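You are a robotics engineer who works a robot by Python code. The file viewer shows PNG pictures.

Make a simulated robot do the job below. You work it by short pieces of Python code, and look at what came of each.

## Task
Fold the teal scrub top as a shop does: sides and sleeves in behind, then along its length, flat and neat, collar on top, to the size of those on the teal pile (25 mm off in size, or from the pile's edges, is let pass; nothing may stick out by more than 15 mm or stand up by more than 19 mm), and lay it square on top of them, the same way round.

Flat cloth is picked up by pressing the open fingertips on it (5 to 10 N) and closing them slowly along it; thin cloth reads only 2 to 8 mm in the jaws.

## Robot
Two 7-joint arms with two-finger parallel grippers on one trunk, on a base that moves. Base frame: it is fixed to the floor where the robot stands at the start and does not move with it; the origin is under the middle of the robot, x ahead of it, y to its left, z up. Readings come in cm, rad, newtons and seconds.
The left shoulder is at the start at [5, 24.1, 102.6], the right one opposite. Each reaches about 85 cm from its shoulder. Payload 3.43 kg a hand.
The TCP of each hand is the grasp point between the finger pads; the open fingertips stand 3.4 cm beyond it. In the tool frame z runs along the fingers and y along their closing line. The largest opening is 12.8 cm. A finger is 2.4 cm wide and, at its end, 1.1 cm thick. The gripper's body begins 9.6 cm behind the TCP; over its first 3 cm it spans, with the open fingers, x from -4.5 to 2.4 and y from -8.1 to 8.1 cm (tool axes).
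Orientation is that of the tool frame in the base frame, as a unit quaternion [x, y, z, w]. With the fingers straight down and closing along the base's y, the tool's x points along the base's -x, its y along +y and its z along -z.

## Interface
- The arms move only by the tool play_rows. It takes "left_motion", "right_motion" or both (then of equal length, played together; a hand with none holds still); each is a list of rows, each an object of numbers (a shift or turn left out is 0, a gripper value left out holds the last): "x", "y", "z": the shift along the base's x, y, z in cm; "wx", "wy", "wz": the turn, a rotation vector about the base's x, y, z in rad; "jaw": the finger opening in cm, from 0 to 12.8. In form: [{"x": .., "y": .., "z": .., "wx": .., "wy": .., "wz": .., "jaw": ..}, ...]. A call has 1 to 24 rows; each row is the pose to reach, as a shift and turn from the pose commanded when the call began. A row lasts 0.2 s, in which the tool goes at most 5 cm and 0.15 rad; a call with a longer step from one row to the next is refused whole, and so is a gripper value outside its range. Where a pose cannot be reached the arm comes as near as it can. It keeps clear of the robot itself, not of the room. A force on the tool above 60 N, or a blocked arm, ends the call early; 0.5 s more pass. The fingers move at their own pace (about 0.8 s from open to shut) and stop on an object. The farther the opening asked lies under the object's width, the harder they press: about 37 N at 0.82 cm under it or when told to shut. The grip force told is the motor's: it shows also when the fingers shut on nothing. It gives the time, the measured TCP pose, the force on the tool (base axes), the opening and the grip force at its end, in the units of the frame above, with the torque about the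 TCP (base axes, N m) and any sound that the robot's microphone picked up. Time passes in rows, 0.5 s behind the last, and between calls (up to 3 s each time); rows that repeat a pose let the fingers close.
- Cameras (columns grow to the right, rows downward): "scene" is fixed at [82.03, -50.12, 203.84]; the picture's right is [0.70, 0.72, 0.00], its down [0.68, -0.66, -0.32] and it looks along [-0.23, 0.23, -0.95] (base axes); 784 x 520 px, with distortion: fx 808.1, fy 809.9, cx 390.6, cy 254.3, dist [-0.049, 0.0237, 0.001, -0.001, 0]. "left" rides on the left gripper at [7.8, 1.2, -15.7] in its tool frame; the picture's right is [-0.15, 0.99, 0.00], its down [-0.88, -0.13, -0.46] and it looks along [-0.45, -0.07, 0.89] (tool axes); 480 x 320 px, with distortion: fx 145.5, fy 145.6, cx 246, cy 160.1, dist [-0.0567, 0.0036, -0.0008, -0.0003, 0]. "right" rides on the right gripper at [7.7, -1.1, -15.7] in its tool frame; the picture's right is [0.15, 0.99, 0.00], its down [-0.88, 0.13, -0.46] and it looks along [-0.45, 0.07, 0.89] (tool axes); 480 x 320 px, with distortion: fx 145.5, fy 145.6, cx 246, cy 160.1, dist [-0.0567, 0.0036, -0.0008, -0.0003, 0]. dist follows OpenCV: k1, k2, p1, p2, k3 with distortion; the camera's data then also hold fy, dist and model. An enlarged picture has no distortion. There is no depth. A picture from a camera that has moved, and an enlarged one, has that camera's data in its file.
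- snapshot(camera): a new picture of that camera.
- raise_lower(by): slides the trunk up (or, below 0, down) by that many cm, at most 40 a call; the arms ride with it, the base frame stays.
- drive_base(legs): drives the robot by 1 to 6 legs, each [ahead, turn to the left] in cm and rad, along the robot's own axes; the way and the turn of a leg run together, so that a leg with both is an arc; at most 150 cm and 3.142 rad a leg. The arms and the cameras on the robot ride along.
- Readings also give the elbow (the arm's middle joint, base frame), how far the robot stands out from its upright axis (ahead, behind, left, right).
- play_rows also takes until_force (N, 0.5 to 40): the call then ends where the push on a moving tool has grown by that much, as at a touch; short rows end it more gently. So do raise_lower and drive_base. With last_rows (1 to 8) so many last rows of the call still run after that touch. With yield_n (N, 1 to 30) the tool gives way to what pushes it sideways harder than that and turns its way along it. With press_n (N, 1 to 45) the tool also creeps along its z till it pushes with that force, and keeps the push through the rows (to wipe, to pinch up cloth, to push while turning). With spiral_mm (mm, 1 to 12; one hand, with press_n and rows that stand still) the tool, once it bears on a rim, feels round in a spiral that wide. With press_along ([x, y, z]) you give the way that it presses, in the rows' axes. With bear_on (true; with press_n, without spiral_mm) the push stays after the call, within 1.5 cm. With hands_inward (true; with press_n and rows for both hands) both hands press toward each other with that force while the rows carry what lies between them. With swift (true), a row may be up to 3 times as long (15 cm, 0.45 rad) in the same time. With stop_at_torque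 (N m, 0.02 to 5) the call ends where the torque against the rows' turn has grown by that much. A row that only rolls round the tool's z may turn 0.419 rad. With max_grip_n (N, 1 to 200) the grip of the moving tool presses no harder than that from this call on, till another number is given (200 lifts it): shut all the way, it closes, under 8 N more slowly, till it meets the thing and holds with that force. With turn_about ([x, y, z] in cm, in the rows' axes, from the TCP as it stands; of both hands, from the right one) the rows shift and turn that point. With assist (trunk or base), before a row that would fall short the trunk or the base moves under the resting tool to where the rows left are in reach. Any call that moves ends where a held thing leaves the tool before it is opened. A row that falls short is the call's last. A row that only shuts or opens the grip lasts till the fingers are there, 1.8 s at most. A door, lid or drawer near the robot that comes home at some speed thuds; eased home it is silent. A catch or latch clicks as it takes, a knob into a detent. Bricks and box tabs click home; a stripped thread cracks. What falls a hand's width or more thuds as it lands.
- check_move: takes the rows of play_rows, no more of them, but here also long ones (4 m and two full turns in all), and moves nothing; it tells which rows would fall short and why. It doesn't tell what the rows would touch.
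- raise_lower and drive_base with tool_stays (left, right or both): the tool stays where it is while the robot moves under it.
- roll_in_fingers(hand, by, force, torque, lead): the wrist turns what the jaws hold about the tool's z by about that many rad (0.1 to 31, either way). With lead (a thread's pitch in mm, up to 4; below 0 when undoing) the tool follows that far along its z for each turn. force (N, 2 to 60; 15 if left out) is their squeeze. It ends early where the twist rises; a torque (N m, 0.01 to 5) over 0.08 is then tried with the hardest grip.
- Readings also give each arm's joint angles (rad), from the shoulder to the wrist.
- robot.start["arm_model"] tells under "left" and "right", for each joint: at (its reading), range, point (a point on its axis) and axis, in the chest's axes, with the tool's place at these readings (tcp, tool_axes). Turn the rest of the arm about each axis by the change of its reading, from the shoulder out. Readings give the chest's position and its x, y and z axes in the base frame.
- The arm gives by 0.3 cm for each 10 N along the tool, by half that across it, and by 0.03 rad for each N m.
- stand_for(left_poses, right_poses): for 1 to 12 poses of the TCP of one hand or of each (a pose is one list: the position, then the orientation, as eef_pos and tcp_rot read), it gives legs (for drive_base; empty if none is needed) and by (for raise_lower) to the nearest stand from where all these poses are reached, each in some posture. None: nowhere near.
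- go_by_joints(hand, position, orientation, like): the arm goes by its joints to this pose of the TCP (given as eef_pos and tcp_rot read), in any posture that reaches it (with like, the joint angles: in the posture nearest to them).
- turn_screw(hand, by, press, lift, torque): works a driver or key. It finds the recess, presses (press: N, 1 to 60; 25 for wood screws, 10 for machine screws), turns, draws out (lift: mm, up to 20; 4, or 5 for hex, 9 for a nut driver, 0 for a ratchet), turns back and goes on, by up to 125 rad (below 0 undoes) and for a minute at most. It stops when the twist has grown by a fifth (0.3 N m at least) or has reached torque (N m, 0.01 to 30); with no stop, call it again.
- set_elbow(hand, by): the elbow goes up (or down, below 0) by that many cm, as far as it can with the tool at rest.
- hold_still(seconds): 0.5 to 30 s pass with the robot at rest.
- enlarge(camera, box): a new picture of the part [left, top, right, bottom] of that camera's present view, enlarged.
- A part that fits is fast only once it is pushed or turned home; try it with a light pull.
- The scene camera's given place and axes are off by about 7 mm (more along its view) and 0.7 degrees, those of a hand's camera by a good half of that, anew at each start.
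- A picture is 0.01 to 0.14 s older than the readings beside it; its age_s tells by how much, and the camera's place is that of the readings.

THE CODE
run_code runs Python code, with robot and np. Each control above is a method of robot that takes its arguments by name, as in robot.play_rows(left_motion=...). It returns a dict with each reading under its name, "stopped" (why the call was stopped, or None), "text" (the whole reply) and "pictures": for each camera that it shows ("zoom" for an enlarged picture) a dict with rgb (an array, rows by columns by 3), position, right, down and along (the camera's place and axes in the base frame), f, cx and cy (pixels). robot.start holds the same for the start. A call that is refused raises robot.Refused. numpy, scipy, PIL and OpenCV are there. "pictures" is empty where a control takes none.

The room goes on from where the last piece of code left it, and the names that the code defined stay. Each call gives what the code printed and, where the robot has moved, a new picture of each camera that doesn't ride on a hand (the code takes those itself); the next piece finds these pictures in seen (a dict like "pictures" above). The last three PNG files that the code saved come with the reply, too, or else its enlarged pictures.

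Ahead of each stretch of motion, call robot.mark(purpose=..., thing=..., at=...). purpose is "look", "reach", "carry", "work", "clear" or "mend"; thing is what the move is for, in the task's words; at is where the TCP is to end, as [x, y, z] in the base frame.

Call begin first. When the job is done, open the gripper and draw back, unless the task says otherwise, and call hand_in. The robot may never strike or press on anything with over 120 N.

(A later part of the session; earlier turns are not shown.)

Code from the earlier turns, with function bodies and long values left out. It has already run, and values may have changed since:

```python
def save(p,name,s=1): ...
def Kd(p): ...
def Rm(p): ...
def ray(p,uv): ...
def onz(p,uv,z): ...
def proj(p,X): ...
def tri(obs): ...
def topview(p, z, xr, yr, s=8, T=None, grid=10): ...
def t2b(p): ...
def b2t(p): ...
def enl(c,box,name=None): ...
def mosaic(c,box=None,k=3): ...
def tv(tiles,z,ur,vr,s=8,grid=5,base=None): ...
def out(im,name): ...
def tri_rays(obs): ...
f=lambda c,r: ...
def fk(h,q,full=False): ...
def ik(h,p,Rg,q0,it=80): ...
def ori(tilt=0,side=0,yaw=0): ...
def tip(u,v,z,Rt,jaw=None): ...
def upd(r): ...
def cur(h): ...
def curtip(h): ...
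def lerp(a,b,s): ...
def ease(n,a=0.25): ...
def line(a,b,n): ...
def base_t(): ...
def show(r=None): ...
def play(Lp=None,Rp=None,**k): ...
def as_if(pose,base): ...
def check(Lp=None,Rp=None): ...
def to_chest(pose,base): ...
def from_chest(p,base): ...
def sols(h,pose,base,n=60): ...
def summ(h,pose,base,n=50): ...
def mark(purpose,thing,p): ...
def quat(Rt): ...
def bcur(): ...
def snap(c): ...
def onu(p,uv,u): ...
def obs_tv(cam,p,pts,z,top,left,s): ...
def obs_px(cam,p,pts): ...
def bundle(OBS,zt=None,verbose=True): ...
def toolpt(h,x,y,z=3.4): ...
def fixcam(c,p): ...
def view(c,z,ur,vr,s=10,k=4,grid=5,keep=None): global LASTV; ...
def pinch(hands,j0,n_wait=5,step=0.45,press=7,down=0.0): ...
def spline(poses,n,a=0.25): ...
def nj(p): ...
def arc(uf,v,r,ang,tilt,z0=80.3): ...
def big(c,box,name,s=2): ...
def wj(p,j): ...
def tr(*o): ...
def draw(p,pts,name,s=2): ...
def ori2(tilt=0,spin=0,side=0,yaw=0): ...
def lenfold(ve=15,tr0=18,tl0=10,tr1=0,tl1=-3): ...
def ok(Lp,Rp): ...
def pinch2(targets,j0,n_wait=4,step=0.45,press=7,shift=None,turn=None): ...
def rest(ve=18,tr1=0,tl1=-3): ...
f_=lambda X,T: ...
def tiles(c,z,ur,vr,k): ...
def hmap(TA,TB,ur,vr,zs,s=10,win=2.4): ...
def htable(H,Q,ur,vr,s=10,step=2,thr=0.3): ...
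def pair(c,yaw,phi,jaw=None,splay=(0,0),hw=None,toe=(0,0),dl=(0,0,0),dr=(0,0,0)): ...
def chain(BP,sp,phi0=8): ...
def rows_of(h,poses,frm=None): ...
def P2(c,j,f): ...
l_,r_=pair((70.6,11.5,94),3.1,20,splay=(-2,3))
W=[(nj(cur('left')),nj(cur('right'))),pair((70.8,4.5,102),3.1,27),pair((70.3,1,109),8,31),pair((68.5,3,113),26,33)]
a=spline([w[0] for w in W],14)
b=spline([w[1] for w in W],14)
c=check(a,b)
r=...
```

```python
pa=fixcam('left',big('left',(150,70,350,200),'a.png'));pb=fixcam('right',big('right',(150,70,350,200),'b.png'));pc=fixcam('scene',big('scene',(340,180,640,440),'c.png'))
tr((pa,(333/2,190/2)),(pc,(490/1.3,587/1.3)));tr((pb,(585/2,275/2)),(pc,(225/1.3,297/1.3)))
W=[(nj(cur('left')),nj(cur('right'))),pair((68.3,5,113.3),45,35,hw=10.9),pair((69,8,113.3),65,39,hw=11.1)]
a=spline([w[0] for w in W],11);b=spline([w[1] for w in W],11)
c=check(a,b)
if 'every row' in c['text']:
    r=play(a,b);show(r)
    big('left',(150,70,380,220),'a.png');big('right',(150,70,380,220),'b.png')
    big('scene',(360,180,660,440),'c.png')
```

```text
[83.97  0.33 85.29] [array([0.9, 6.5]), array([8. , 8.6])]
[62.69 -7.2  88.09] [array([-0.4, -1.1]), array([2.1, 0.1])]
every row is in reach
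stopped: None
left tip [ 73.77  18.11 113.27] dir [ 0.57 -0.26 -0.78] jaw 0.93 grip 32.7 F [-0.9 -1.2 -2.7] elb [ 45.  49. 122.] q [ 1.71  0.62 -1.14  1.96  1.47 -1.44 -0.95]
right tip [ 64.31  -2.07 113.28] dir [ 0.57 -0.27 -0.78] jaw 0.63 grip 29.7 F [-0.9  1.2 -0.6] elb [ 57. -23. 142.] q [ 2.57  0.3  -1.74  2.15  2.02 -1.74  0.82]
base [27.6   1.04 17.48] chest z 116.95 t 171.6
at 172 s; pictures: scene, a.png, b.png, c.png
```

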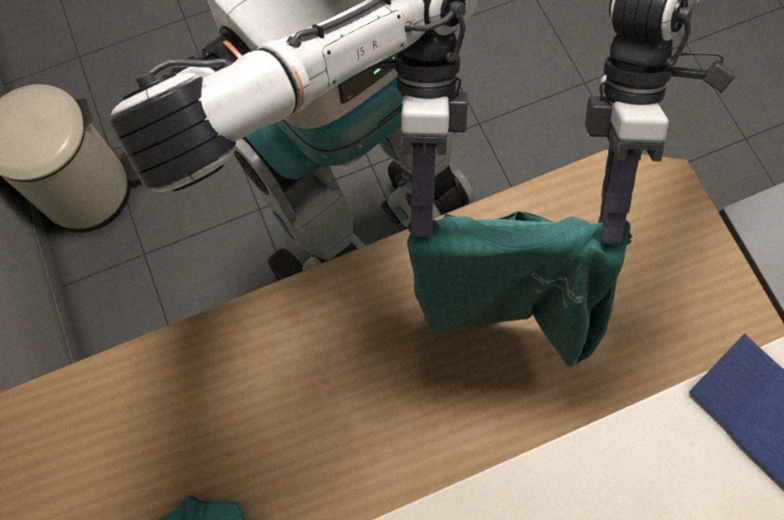

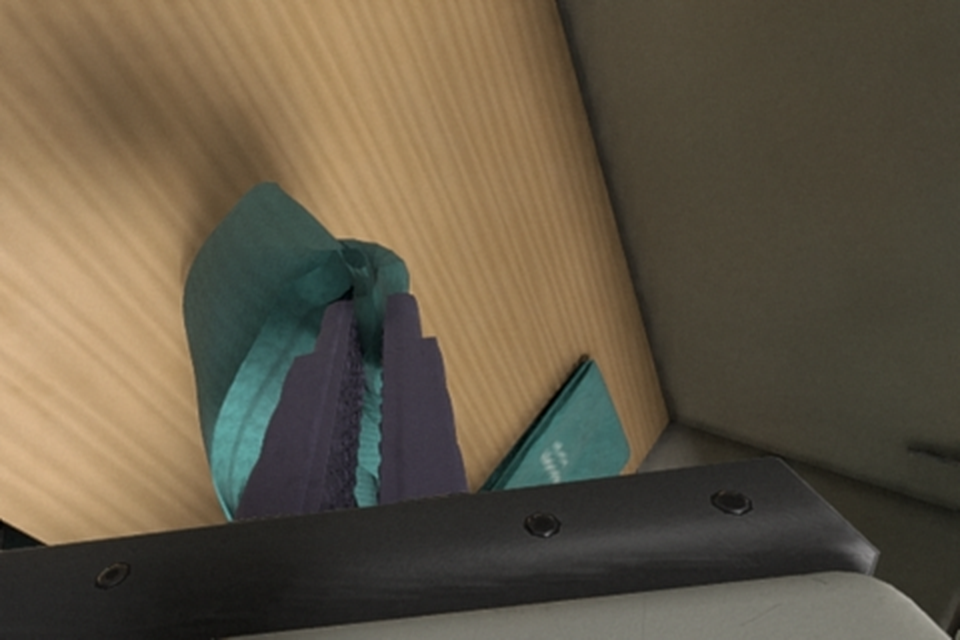

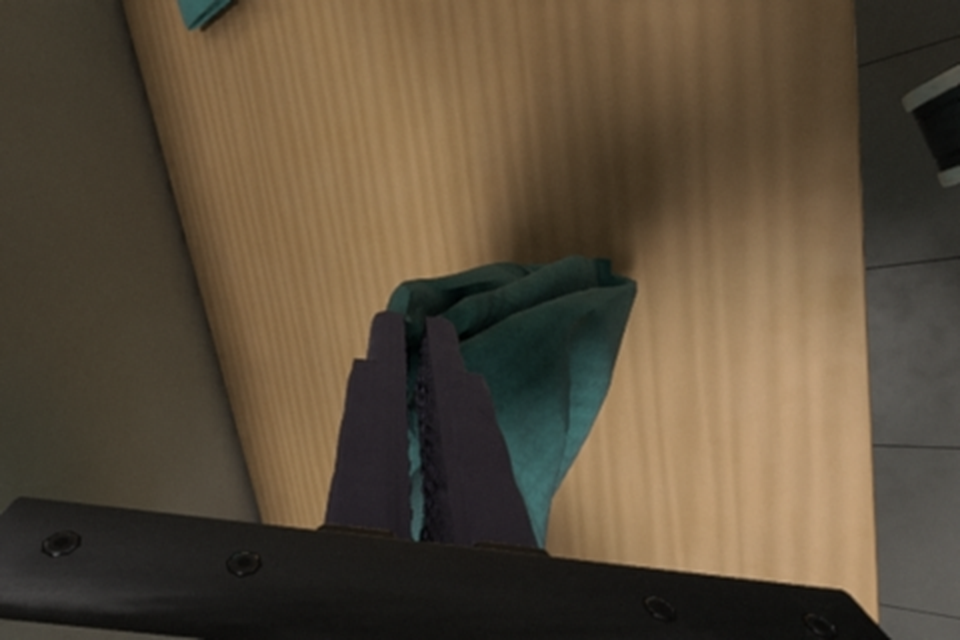

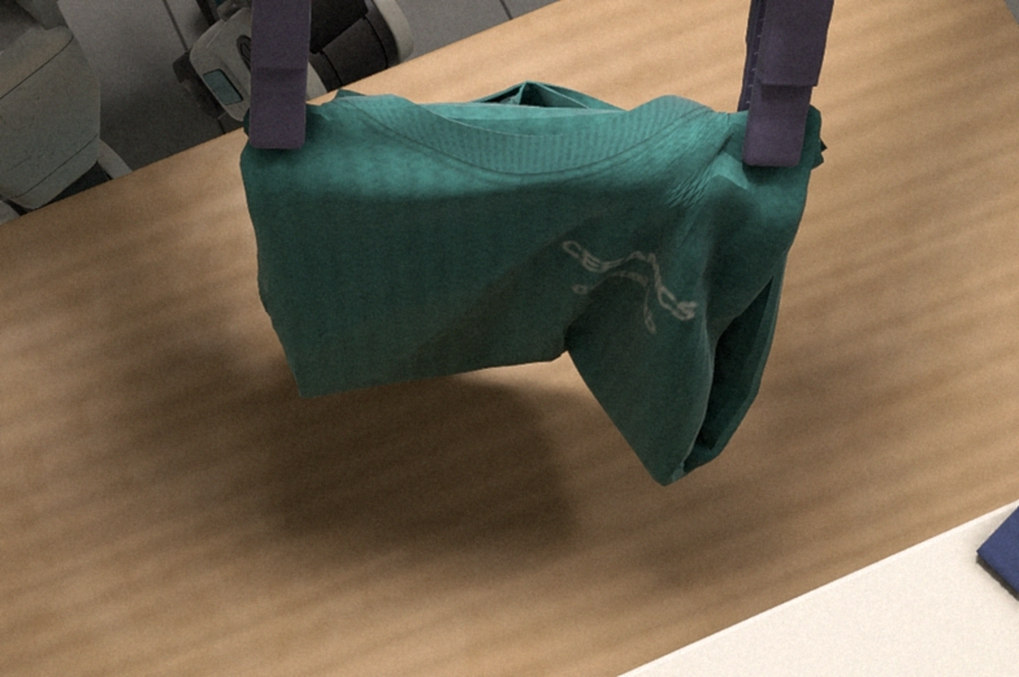

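```python
HW=11.1
W=[(nj(cur('left')),nj(cur('right'))),pair((71,11,114),83,45),pair((73,13,114.5),100,52)]
a=spline([w[0] for w in W],10);b=spline([w[1] for w in W],10)
BP=(35.5,-24,-15,0)
later=[pair((96,-46,114),85,72),pair((116,-51.5,113),91,80),pair((116,-51.5,109),91,80),pair((102,-51.5,97),91,50),pair((88,-51.5,87),91,18),pair((86.8,-51.5,85),91,12)]
s=ok(a+[as_if(p[0],BP) for p in later],b+[as_if(p[1],BP) for p in later]);print(s)
if s=='ok':
    r=play(a,b);show(r);print(r['stands out'])
    big('scene',(400,180,700,440),'c.png')
```

```text
ok
stopped: None
left tip [ 71.06  23.91 114.53] dir [ 0.77  0.14 -0.62] jaw 0.92 grip 32.2 F [ 1.9 -0.7 -2.4] elb [ 44.  49. 124.] q [ 1.83  0.63 -1.25  2.27  1.13 -1.72 -0.14]
right tip [ 74.88   2.09 114.54] dir [ 0.77  0.14 -0.62] jaw 0.61 grip 29.5 F [-2.1  0.1 -0.7] elb [ 61. -30. 138.] q [ 2.46  0.59 -1.82  2.33  1.41 -1.49  0.26]
base [27.6   1.03 17.48] chest z 116.97 t 174.7
[50.0, 28.0, 47.0, 46.0]
at 176 s; pictures: scene, c.png
```

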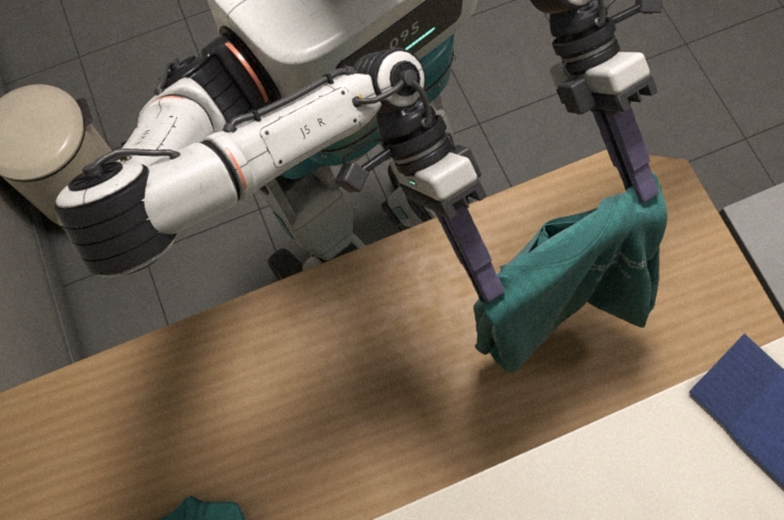

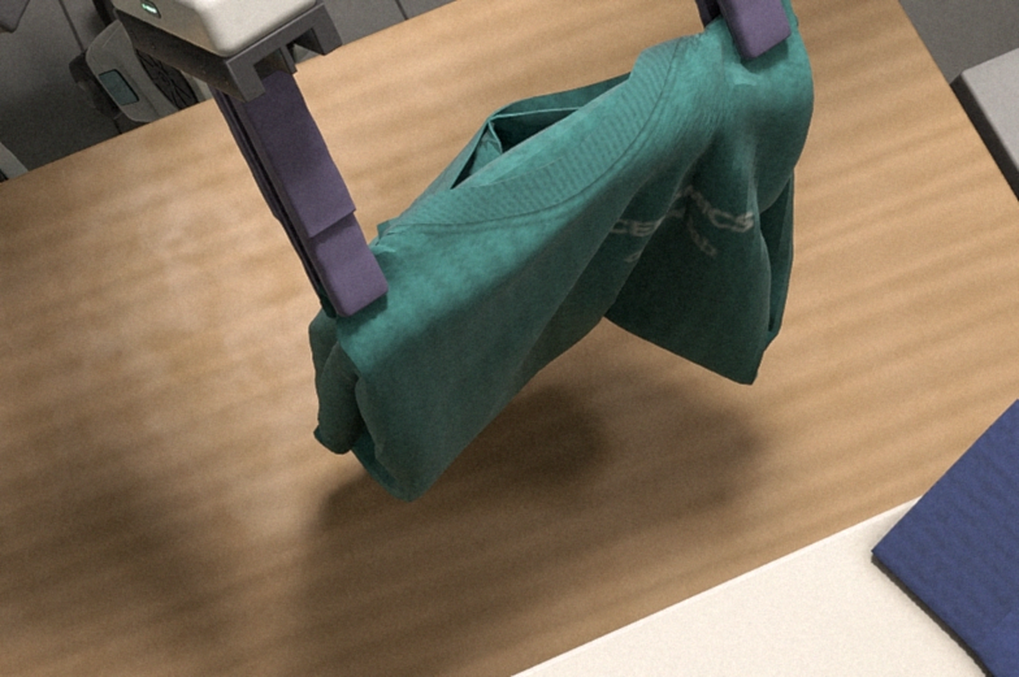

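```python
pc=fixcam('scene',big('scene',(450,270,600,390),'c.png'));pb=fixcam('right',big('right',(220,80,400,200),'b.png',2.4));pa=fixcam('left',big('left',(100,80,280,200),'a.png',2.4))
```

```text
at 179 s; pictures: c.png, b.png, a.png
```

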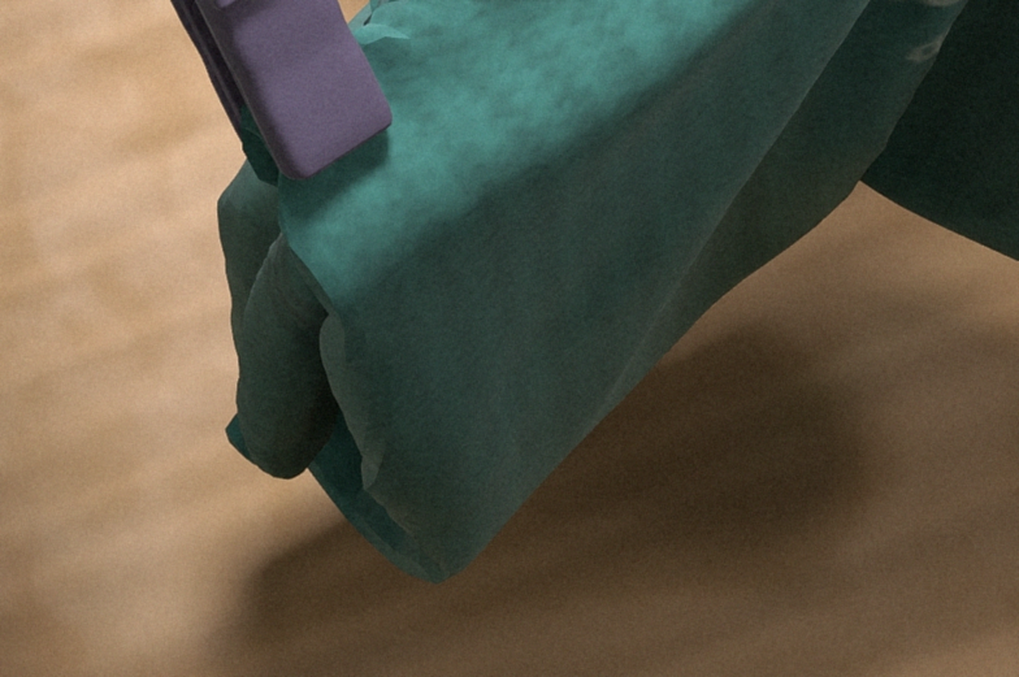

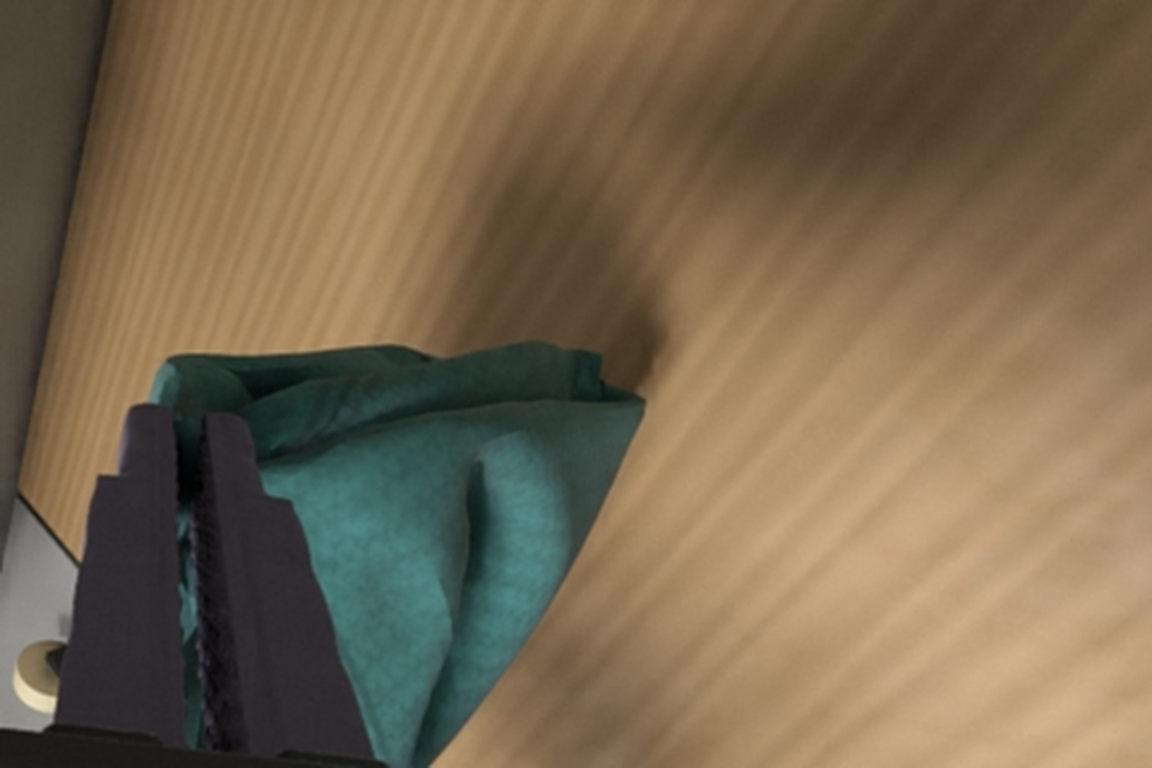

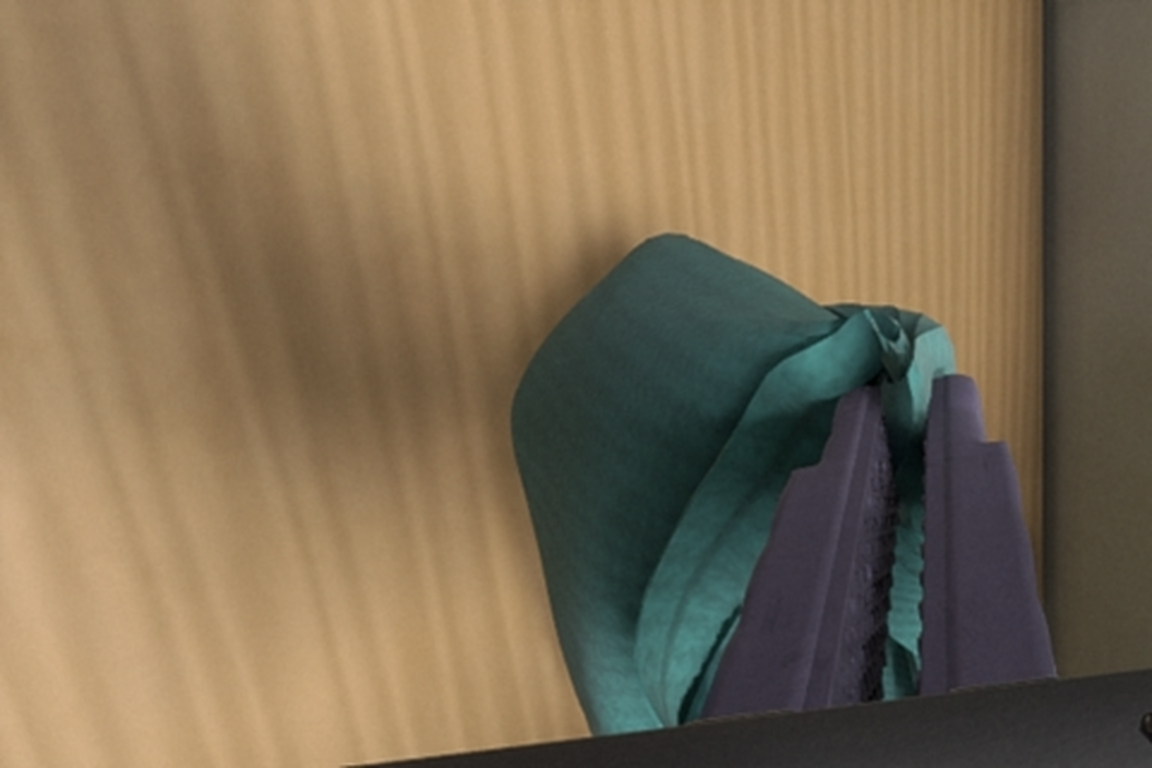

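```python
def inpair(X):
    l,r_=curtip('left'),curtip('right');c=(l+r_)/2;d=(l-r_);d[2]=0;d/=np.linalg.norm(d);f=np.array([d[1],-d[0],0])
    return np.round([(X-c)@f,(X-c)@d,X[2]-c[2]],1)
for n,s_,r_ in [('tipA',(228,432),(600,353)),('tipB',(290,475),(540,342)),('cornerA',(435,580),(400,345)),('cornerB',(435,580),(643,400)),('cornerC',(435,580),(575,352)),('hemc',(222,200),(520,432)),('x',(228,432),(643,400)),('y',(365,487),(400,345))]:
    X,e=tri([(pc,(s_[0]/1.3,s_[1]/1.3)),(pb,(r_[0]/2.4,r_[1]/2.4))]);print(n,inpair(b2t(X)),e)
```

```text
tipA [  0.8 -11.6 -23.4] [array([-0.5,  0.2]), array([-0.1,  0.2])]
tipB [  2.7 -11.4 -21.9] [array([-4.6,  3.2]), array([-0.7,  1.8])]
cornerA [  7.1 -10.4 -18.5] [array([ 2.4, -2.1]), array([ 0.3, -0.9])]
cornerB [  5.1  -5.7 -42.3] [array([-5.9,  4.4]), array([-0.8,  1.8])]
cornerC [  5.9  -8.5 -32.5] [array([-22.7,  15.3]), array([-3.4,  7.1])]
hemc [ -2.2 -10.8 -12.5] [array([-0.2,  0. ]), array([-0. ,  0.1])]
x [  0.1 -10.1 -28. ] [array([ 15.2, -12.6]), array([ 2.5, -5.9])]
y [  4.7 -11.3 -15. ] [array([ 0.8, -0.8]), array([ 0.1, -0.3])]
at 179 s; pictures: none, as the robot has not moved
```

```python
mark('carry','folded scrub top',(87,-51.5,88))
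r=upd(robot.drive_base(legs=[[-30,0],[0,-0.623]]));show(r)
b=base_t();hd=np.radians(b[2]);dist=(35.3-b[0])/np.cos(hd);BP=(35.3,b[1]+dist*np.sin(hd),b[2],0);print(BP,dist)
def pr2(c,phi,toe=0,lean=0,jaw=None,hw=None,yaw=91): return pair(c,yaw,phi,jaw,splay=(lean,lean),toe=(toe,toe),hw=hw)
pin=pr2((110,-49.5,114.3),80,toe=-10)
later=[pr2((115.5,-51.5,113),80,-10),pr2((115.5,-51.5,109),78,-10),pr2((102,-51.5,97),42,-6,-4),pr2((88,-51.5,87),14,0,-8),pr2((86.8,-51.5,85),10,0,-8)]
print(pin[0][1][:,2],later[-1][0][1][:,2])
a=line(nj(cur('left')),as_if(pin[0],BP),16);b=line(nj(cur('right')),as_if(pin[1],BP),16)
s=ok(a+[as_if(p[0],BP) for p in later],b+[as_if(p[1],BP) for p in later]);print(s)
```

```text
stopped: None
left tip [ 47.02 -15.72 114.58] dir [ 0.7  -0.35 -0.62] jaw 0.92 grip 31.8 F [ 1.  -2.7 -1.4] elb [ 40.  20. 124.] q [ 1.83  0.63 -1.25  2.27  1.13 -1.72 -0.14]
right tip [ 37.01 -35.54 114.54] dir [ 0.7  -0.36 -0.62] jaw 0.61 grip 29.2 F [-0.9  1.3 -0.6] elb [  6. -53. 138.] q [ 2.46  0.58 -1.82  2.33  1.4  -1.5   0.27]
base [ -1.33  -8.65 -19.54] chest z 116.97 t 182.8
(35.3, np.float64(-21.646633999149287), np.float64(-19.537299233801527), 0) 38.871188928625585
[ 0.97268314 -0.15405787 -0.17364818] [ 0.17436096 -0.13615082 -0.97522367]
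ok
at 184 s; pictures: scene
```

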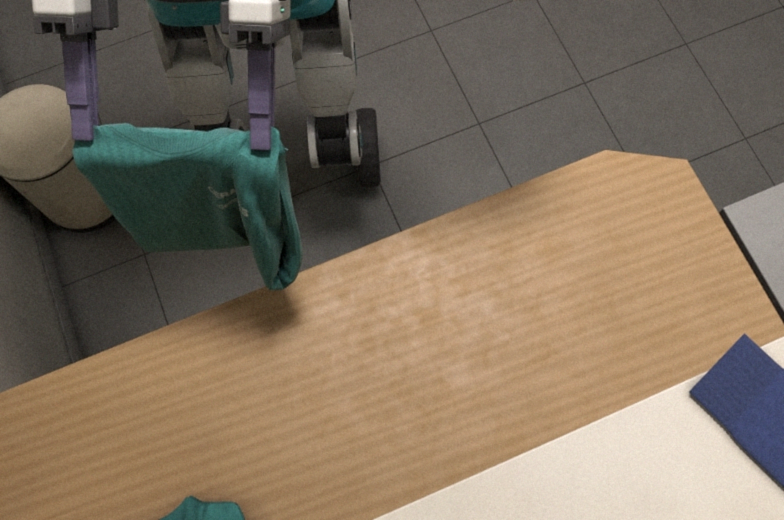

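```python
print(base_t())
print(curtip('left'), curtip('right'))
```

```text
[ -1.33314077  -8.64731378 -19.53729923]
[ 47.01923749 -15.7222046  114.57824625] [ 37.00946187 -35.54478138 114.53682281]
at 184 s; pictures: none, as the robot has not moved
```

```python
s=snap('scene');save(s,'s.png',1.3) 
l=snap('left');save(l,'l.png',2)
r_=snap('right');save(r_,'r.png',2)
```

```text
at 184 s; pictures: s.png, l.png, r.png
```

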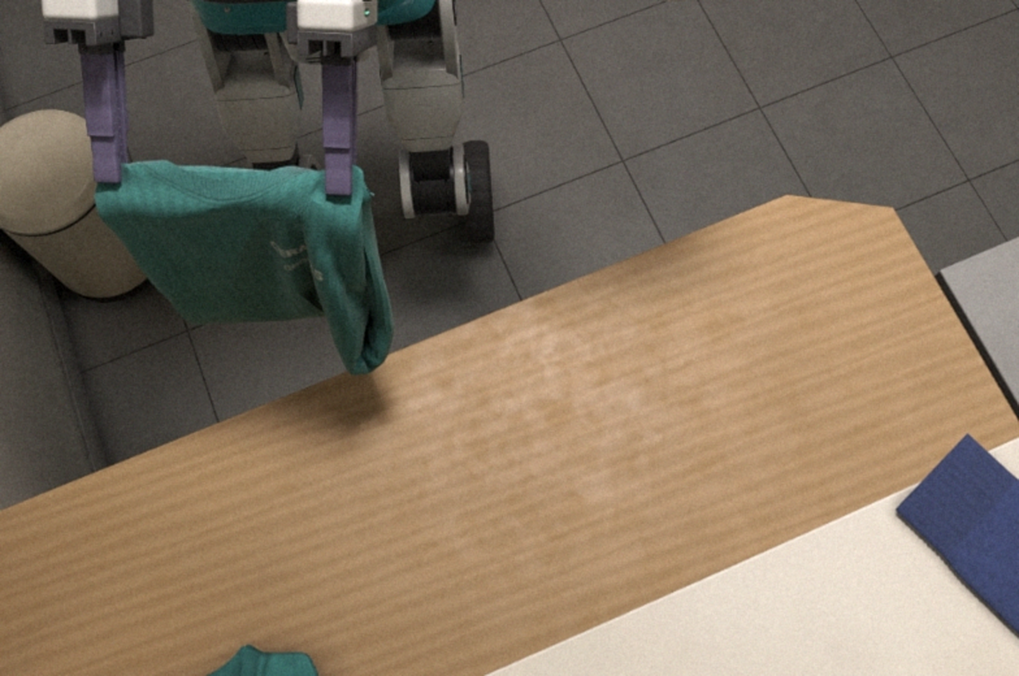

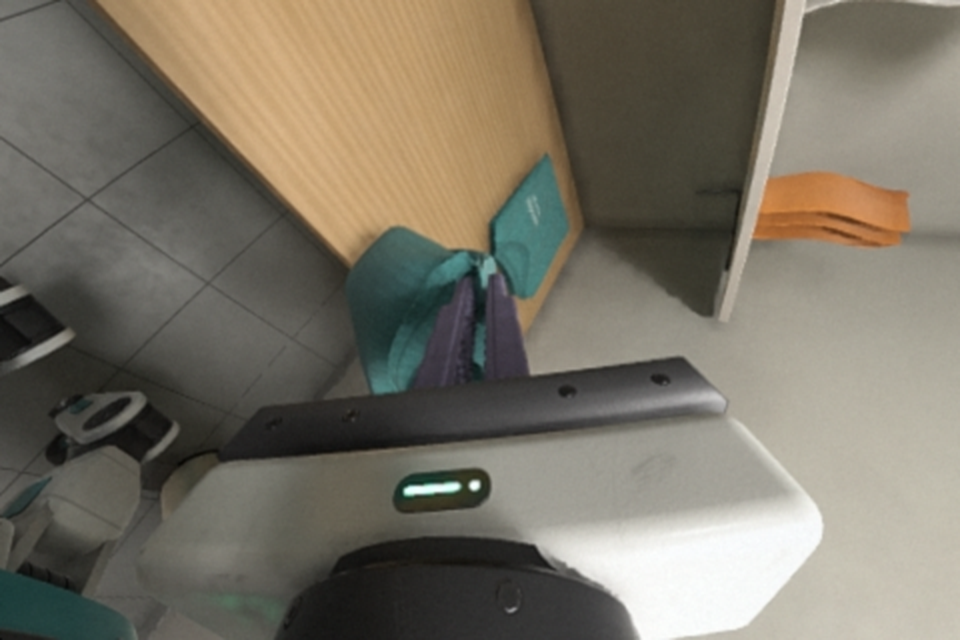

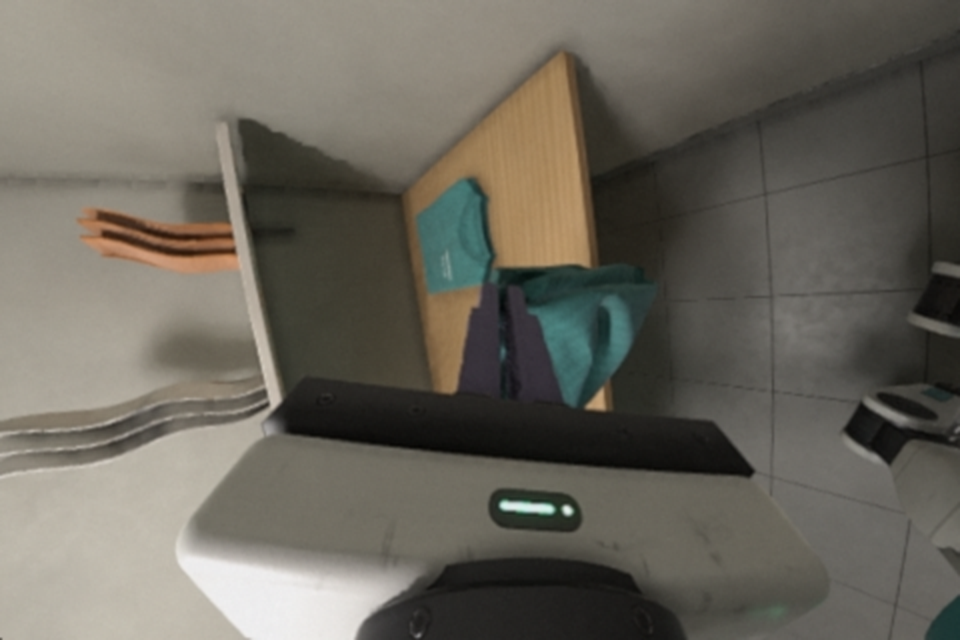

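```python
ps=big('scene',(50,100,330,300),'s.png')
pl=big('left',(150,90,290,210),'l.png')
pr_=big('right',(220,110,350,215),'r.png')
print(ps['rgb'].shape,pl['rgb'].shape,pr_['rgb'].shape)
```

```text
(521, 784, 3) (320, 480, 3) (320, 480, 3)
at 184 s; pictures: s.png, l.png, r.png
```

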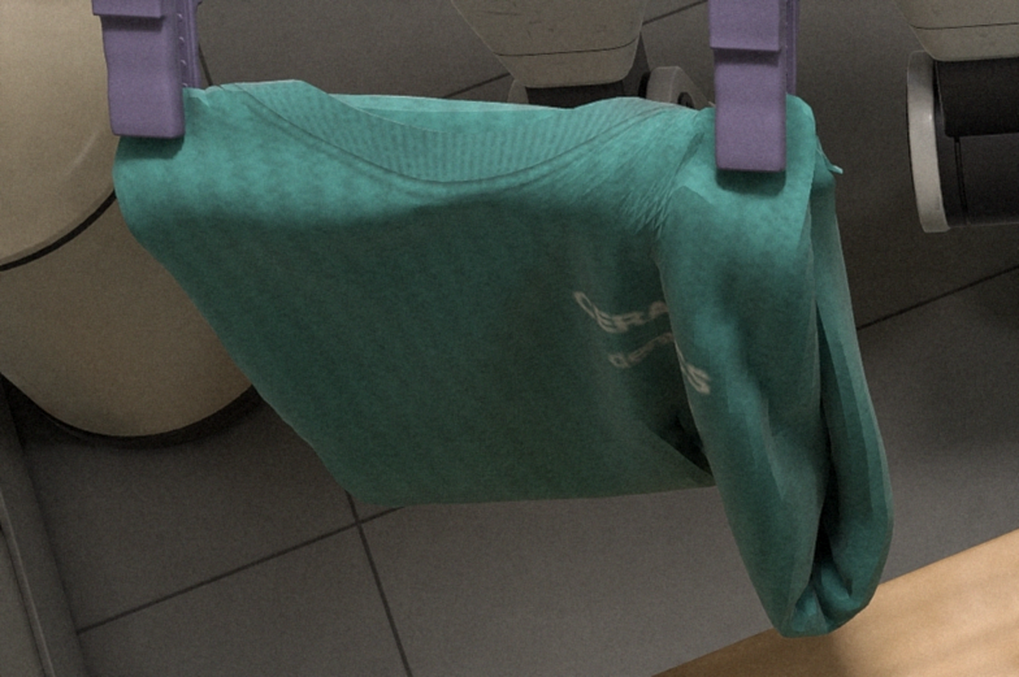

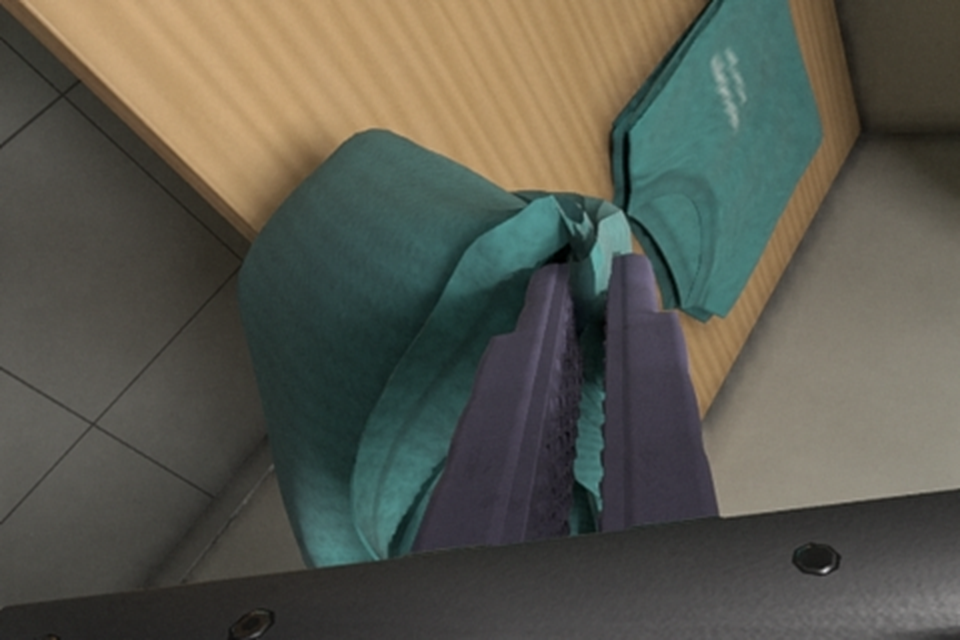

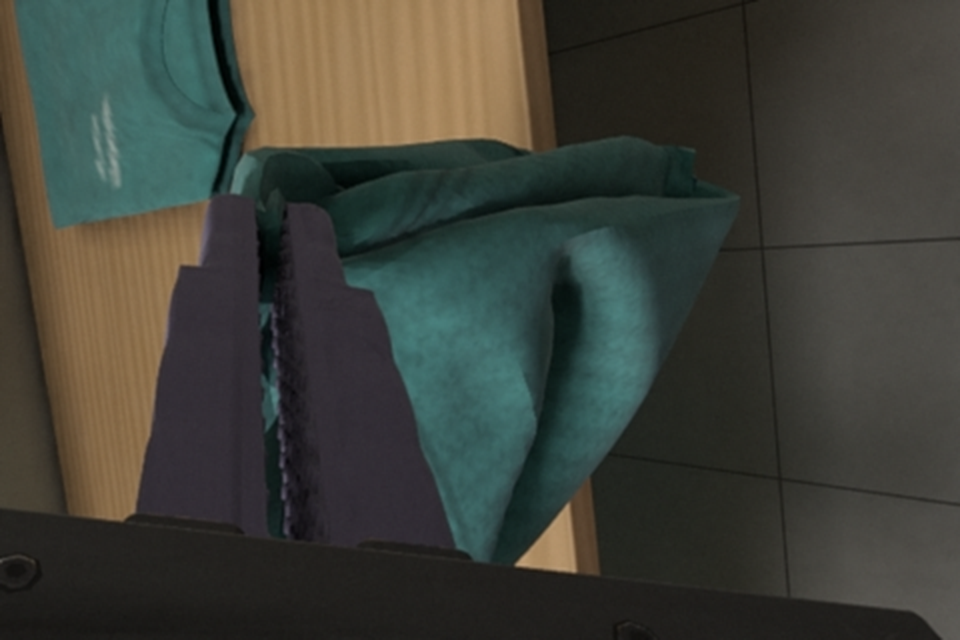

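```python
S=fixcam('scene',ps);Lc=fixcam('left',pl);Rc=fixcam('right',pr_)
tl,trr=curtip('left'),curtip('right');c0=(tl+trr)/2;dl_=(tl-trr);dl_[2]=0;dl_/=np.linalg.norm(dl_);fw=np.array([dl_[1],-dl_[0],0])
def loc(X):
    X=np.array(X)-c0;return np.array([X@fw,X@dl_,X[2]]).round(1)
for nm,px in [('Rcorner',(372,503)),('kink',(722,486)),('Lcorner',(800,635)),('Lback',(870,605))]:
    for z in (86,88):
        print(nm,z,loc(b2t(onz(S,np.array([px])/1.3,z))[0]))
for nm,px in [('Lc1',(372,130)),('Lc2',(241,280))]:
    for z in (86,88,92):
        print(nm,z,loc(b2t(onz(Lc,np.array([px])/2,z))[0]))
for nm,px in [('R1',(738,198)),('R2',(690,150)),('R3',(500,140))]:
    for z in (86,88,92,96):
        print(nm,z,loc(b2t(onz(Rc,np.array([px])/2,z))[0]))
print(loc(tr((S,np.array((830,630))/1.3),(Lc,np.array((372,130))/2))))
```

```text
Rcorner 86 [  4.6 -11.1 -28.6]
Rcorner 88 [  5.2 -10.4 -26.6]
kink 86 [  2.7   4.9 -28.6]
kink 88 [  3.4   5.4 -26.6]
Lcorner 86 [  9.6   9.4 -28.6]
Lcorner 88 [ 10.1   9.7 -26.6]
Lback 86 [  8.   12.4 -28.6]
Lback 88 [  8.6  12.7 -26.6]
Lc1 86 [ 12.9  13.1 -28.6]
Lc1 88 [ 11.6  13.4 -26.6]
Lc1 92 [  9.   13.9 -22.6]
Lc2 86 [  2.2   7.3 -28.6]
Lc2 88 [  1.4   7.9 -26.6]
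Lc2 92 [ -0.2   8.9 -22.6]
R1 86 [ -0.4  -9.3 -28.6]
R1 88 [ -1.   -9.8 -26.6]
R1 92 [ -2.4 -10.7 -22.6]
R1 96 [ -3.7 -11.6 -18.6]
R2 86 [  2.5 -10.6 -28.6]
R2 88 [  1.7 -11.  -26.6]
R2 92 [  0.1 -11.8 -22.6]
R2 96 [ -1.6 -12.6 -18.6]
R3 86 [ 12.6  -7.8 -28.6]
R3 88 [ 11.3  -8.4 -26.6]
R3 92 [  8.7  -9.4 -22.6]
R3 96 [  6.2 -10.5 -18.6]
[ 56.95 -19.15  90.02] [array([19.8,  1.1]), array([4.1, 9.9])]
[ 10.4  12.5 -24.5]
at 184 s; pictures: none, as the robot has not moved
```

```python
print(ok(a,b))
mark('carry','teal scrub top',(110,-49.5,116))
r=play(a,b);show(r)
print(curtip('left'),curtip('right'))
print(r['text'][:2500])
```

```text
ok
stopped: None
left tip [ 73.22 -25.48 114.21] dir [ 0.97 -0.15 -0.18] jaw 0.9 grip 31.8 F [ 3.  -3.1 -2.6] elb [ 42.   8. 119.] q [ 1.64  0.25 -1.6   1.37  0.25 -1.31 -0.05]
right tip [ 73.56 -47.52 114.2 ] dir [ 0.97 -0.15 -0.18] jaw 0.58 grip 28.4 F [-3.1  0.5 -0.4] elb [ 19. -52. 124.] q [ 1.83  0.39 -2.    1.15  0.39 -0.49  0.06]
base [ -1.33  -8.65 -19.54] chest z 116.97 t 188.0
[ 73.22393671 -25.48262386 114.20803082] [ 73.55851774 -47.52444561 114.19619955]
clock: 188.0
left_eef_pos: [56.16, -48.56, 114.82]
left_tcp_rot: [0.665, 0.384, 0.319, 0.555]
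left_force: [1.7, -4.0, -2.6]
left_moment: [0.32, 0.57, 0.22]
left_grip_width: 0.9
left_finger_force: 31.8
left_joint angles: [1.635, 0.248, -1.597, 1.372, 0.253, -1.309, -0.049]
left_elbow: [41.9, -7.4, 118.9]
right_eef_pos: [48.5, -69.23, 114.8]
right_tcp_rot: [-0.384, 0.664, -0.556, 0.319]
right_force: [-2.7, 1.6, -0.4]
right_moment: [0.0, 0.09, 0.39]
right_grip_width: 0.58
right_finger_force: 28.4
right_joint angles: [1.834, 0.389, -1.998, 1.152, 0.387, -0.489, 0.061]
right_elbow: [-1.2, -54.8, 123.8]
left joints allow a turn about the tool's z of: [3.491, -3.84]
right joints allow a turn about the tool's z of: [4.887, -3.84]
trunk travel left (down, up): [-34.1, 6.0]
robot x, y, heading: [-4.37, -7.58, -0.711]
stands out: [84.0, 28.0, 36.0, 42.0]
chest position: [-4.45, -7.01, 116.97]
chest axes: [[0.7603, -0.6496, -0.0003], [0.6496, 0.7603, 0.0], [0.0002, -0.0001, 1.0]]
at 188 s; pictures: scene
```

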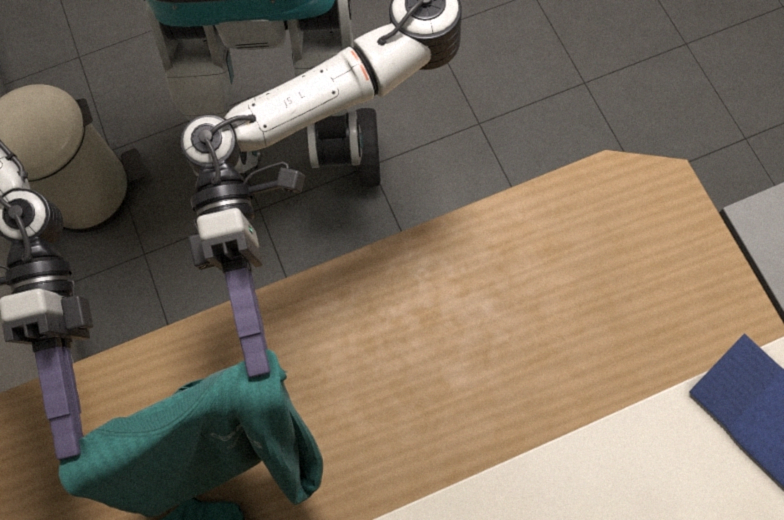

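```python
ps=big('scene',(20,330,360,520),'s.png')
l=snap('left');save(l,'l.png',2)
r_=snap('right');save(r_,'r.png',2)
```

```text
at 189 s; pictures: s.png, l.png, r.png
```

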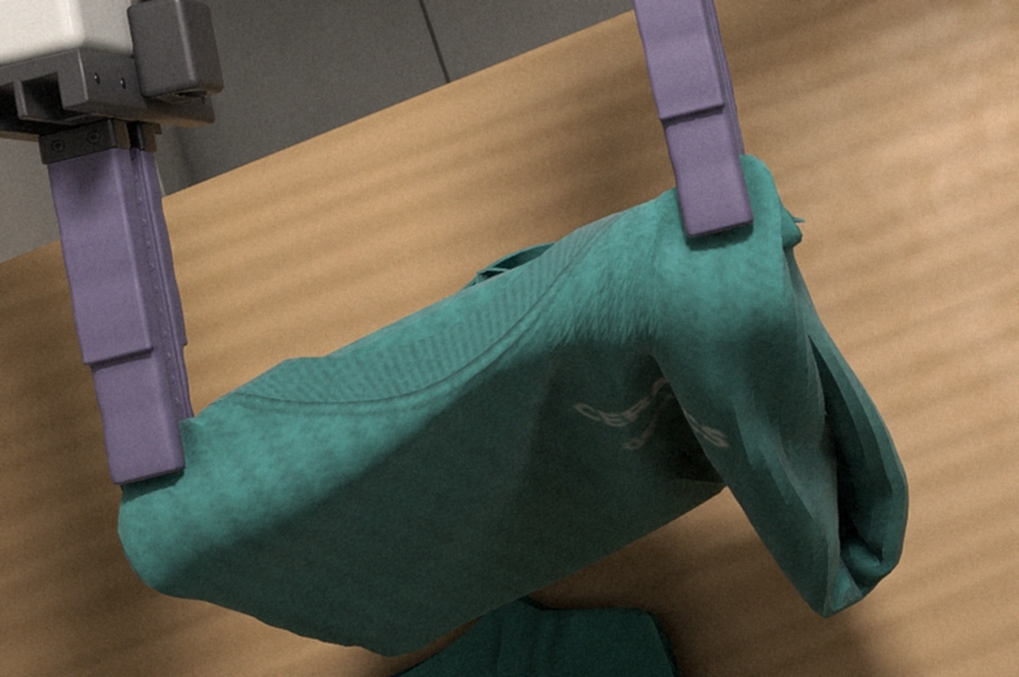

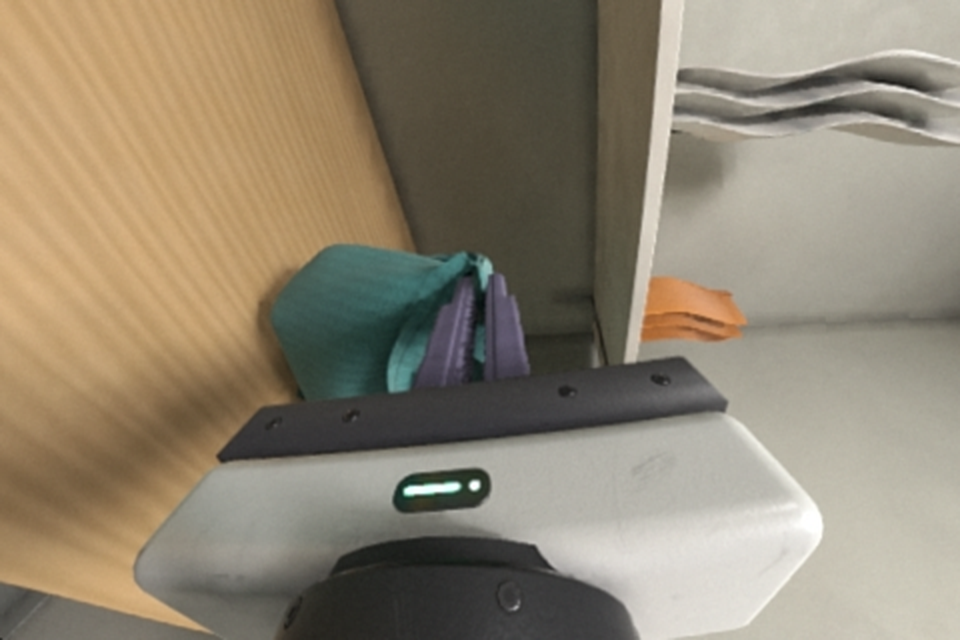

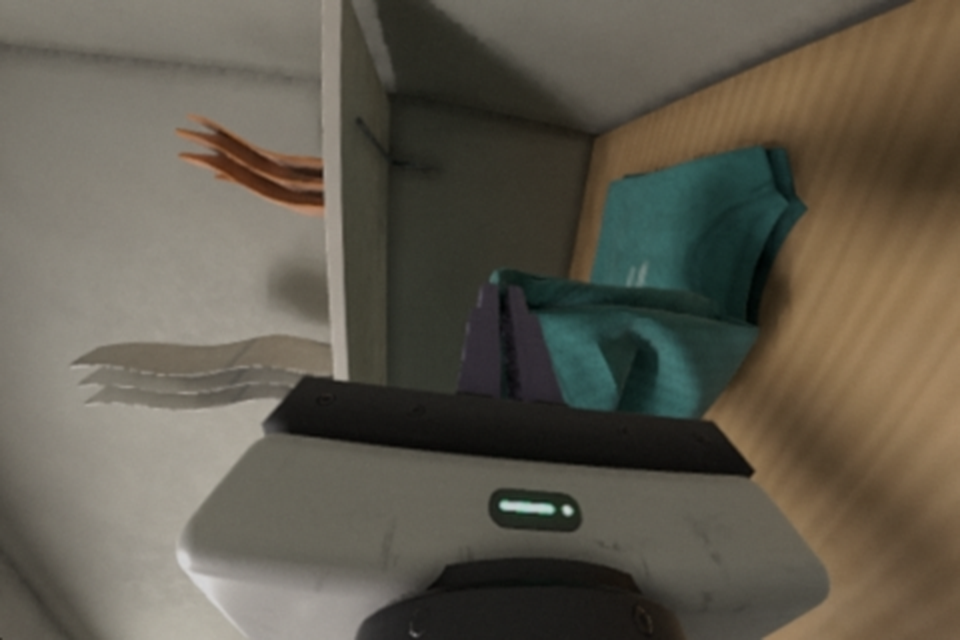

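```python
pl=big('left',(120,110,270,210),'l.png')
pr_=big('right',(270,110,420,210),'r.png')
S=fixcam('scene',ps);Lc=fixcam('left',pl);Rc=fixcam('right',pr_)
```

```text
at 189 s; pictures: l.png, r.png
```

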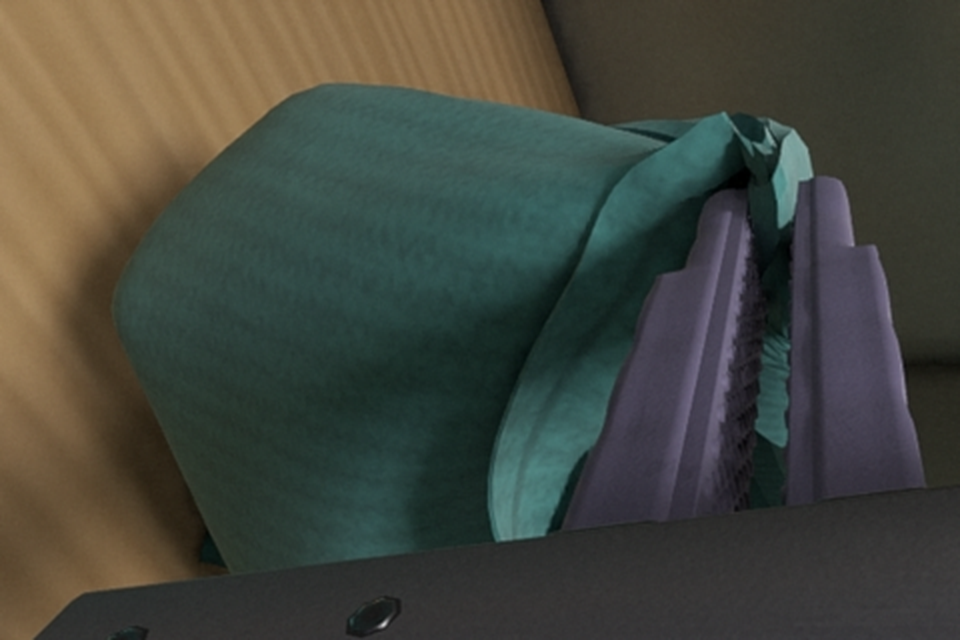

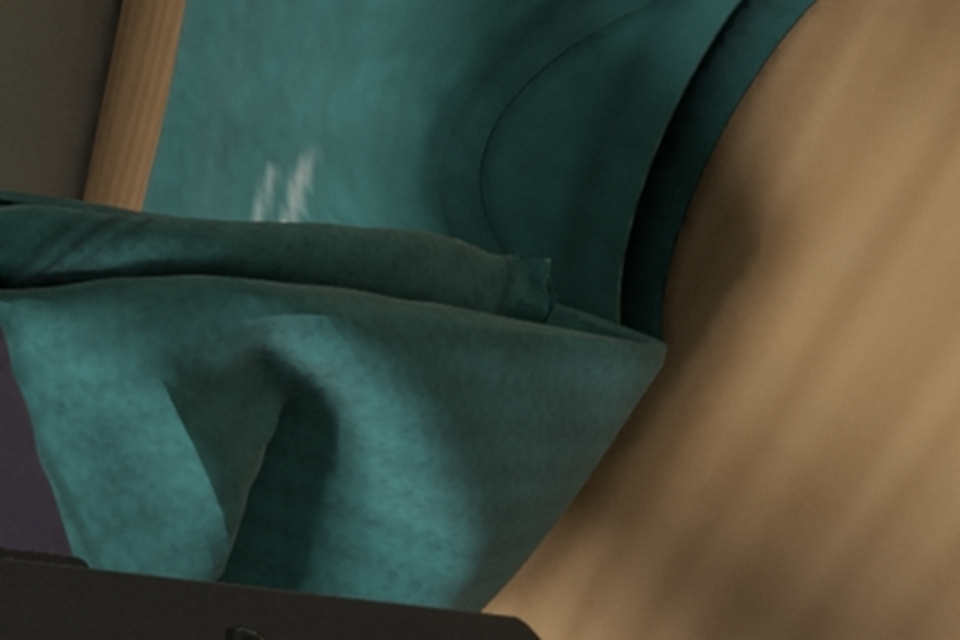

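```python
X1=tr((S,np.array((392,656))/1.3),(Rc,np.array((664,347))/2))
X2=tr((S,np.array((835,612))/1.3),(Lc,np.array((322,85))/2))
X3=tr((S,np.array((885,575))/1.3),(Lc,np.array((322,85))/2))
for z in (84,86,88): print(z,b2t(onz(Lc,np.array([(114,300)])/2,z)).round(1), b2t(onz(S,np.array([(722,490)])/1.3,z)).round(1))
print(dist,BP)
```

```text
[ 77.55 -47.62  83.35] [array([ 30. , -36.5]), array([-11.8, -34.2])]
[ 86.36 -26.87  92.37] [array([33.1, -6.4]), array([10.4, 22.6])]
[ 85.57 -25.37  93.11] [array([12.5, -2.2]), array([3.8, 8.9])]
84 [[ 79.7 -30.3  84. ]] [[ 77.9 -32.7  84. ]]
86 [[ 78.3 -29.5  86. ]] [[ 78.1 -32.4  86. ]]
88 [[ 76.9 -28.6  88. ]] [[ 78.4 -32.2  88. ]]
38.871188928625585 (35.3, np.float64(-21.646633999149287), np.float64(-19.537299233801527), 0)
at 189 s; pictures: none, as the robot has not moved
```

```python
for z in (83,85,87,89,91):
    print(z,'R',b2t(onz(Rc,np.array([(664,347),(490,608)])/2,z)).round(1).tolist(),'S',b2t(onz(S,np.array([(392,656),(560,580)])/1.3,z)).round(1).tolist())
print(b2t(Rc['position']),b2t(Lc['position']),b2t(S['position']))
```

```text
83 R [[76.1, -45.4, 83.0], [78.1, -32.0, 83.0]] S [[78.9, -50.1, 83.0], [78.7, -41.5, 83.0]]
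85 R [[74.8, -45.8, 85.0], [76.8, -33.1, 85.0]] S [[79.1, -49.5, 85.0], [78.9, -41.1, 85.0]]
87 R [[73.6, -46.2, 87.0], [75.4, -34.2, 87.0]] S [[79.4, -49.0, 87.0], [79.2, -40.7, 87.0]]
89 R [[72.4, -46.6, 89.0], [74.1, -35.3, 89.0]] S [[79.6, -48.4, 89.0], [79.5, -40.3, 89.0]]
91 R [[71.1, -47.0, 91.0], [72.7, -36.5, 91.0]] S [[79.9, -47.9, 91.0], [79.7, -39.9, 91.0]]
[ 53.37614733 -52.54153717 119.4898323 ] [ 55.3152061  -15.0007077  119.43858287] [ 94.61277807 -17.08314616 203.22952633]
at 189 s; pictures: none, as the robot has not moved
```

```python
for px in [(550,260),(550,300),(505,255)]:
    tr((S,np.array((392,656))/1.3),(Rc,np.array(px)/2))
```

```text
[ 79.05 -48.46  86.52] [array([ 9.2, -8.9]), array([-1.9, -8.9])]
[ 78.73 -47.69  86.82] [array([ 18.3, -19.3]), array([ -4.7, -18.5])]
[ 79.36 -48.23  88.18] [array([ 6.3, -6. ]), array([-1.1, -5.9])]
at 189 s; pictures: none, as the robot has not moved
```

```python
mark('carry','teal scrub top',(107,-49.5,115))
r=upd(robot.drive_base(legs=[[round(float(dist),1),0]]));show(r)
l=snap('left');save(l,'l.png',2)
r_=snap('right');save(r_,'r.png',2)
print(r['text'][-500:])
```

```text
stopped: None
left tip [108.79 -37.64 114.23] dir [ 0.97 -0.15 -0.18] jaw 0.9 grip 31.8 F [ 3.6 -2.8 -1.8] elb [ 77.  -4. 119.] q [ 1.64  0.25 -1.6   1.38  0.26 -1.31 -0.05]
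right tip [109.24 -59.74 114.2 ] dir [ 0.97 -0.15 -0.18] jaw 0.58 grip 28.5 F [-2.7  0.7  0.4] elb [ 54. -64. 124.] q [ 1.83  0.39 -2.    1.15  0.39 -0.49  0.06]
base [ 34.04 -20.69 -19.19] chest z 116.97 t 191.4
: [-0.385, 0.664, -0.556, 0.32]
right_force: [-2.3, 1.6, 0.4]
right_moment: [0.08, 0.12, 0.54]
right_grip_width: 0.58
right_finger_force: 28.5
right_joint angles: [1.834, 0.389, -1.997, 1.154, 0.387, -0.489, 0.061]
right_elbow: [27.7, -79.2, 123.8]
trunk travel left (down, up): [-34.1, 6.0]
robot x, y, heading: [24.25, -31.6, -0.705]
stands out: [84.0, 28.0, 36.0, 42.0]
chest position: [24.24, -31.46, 116.97]
chest axes: [[0.7623, -0.6472, -0.0004], [0.6472, 0.7623, 0.0], [0.0003, -0.0003, 1.0]]
at 192 s; pictures: scene, l.png, r.png
```

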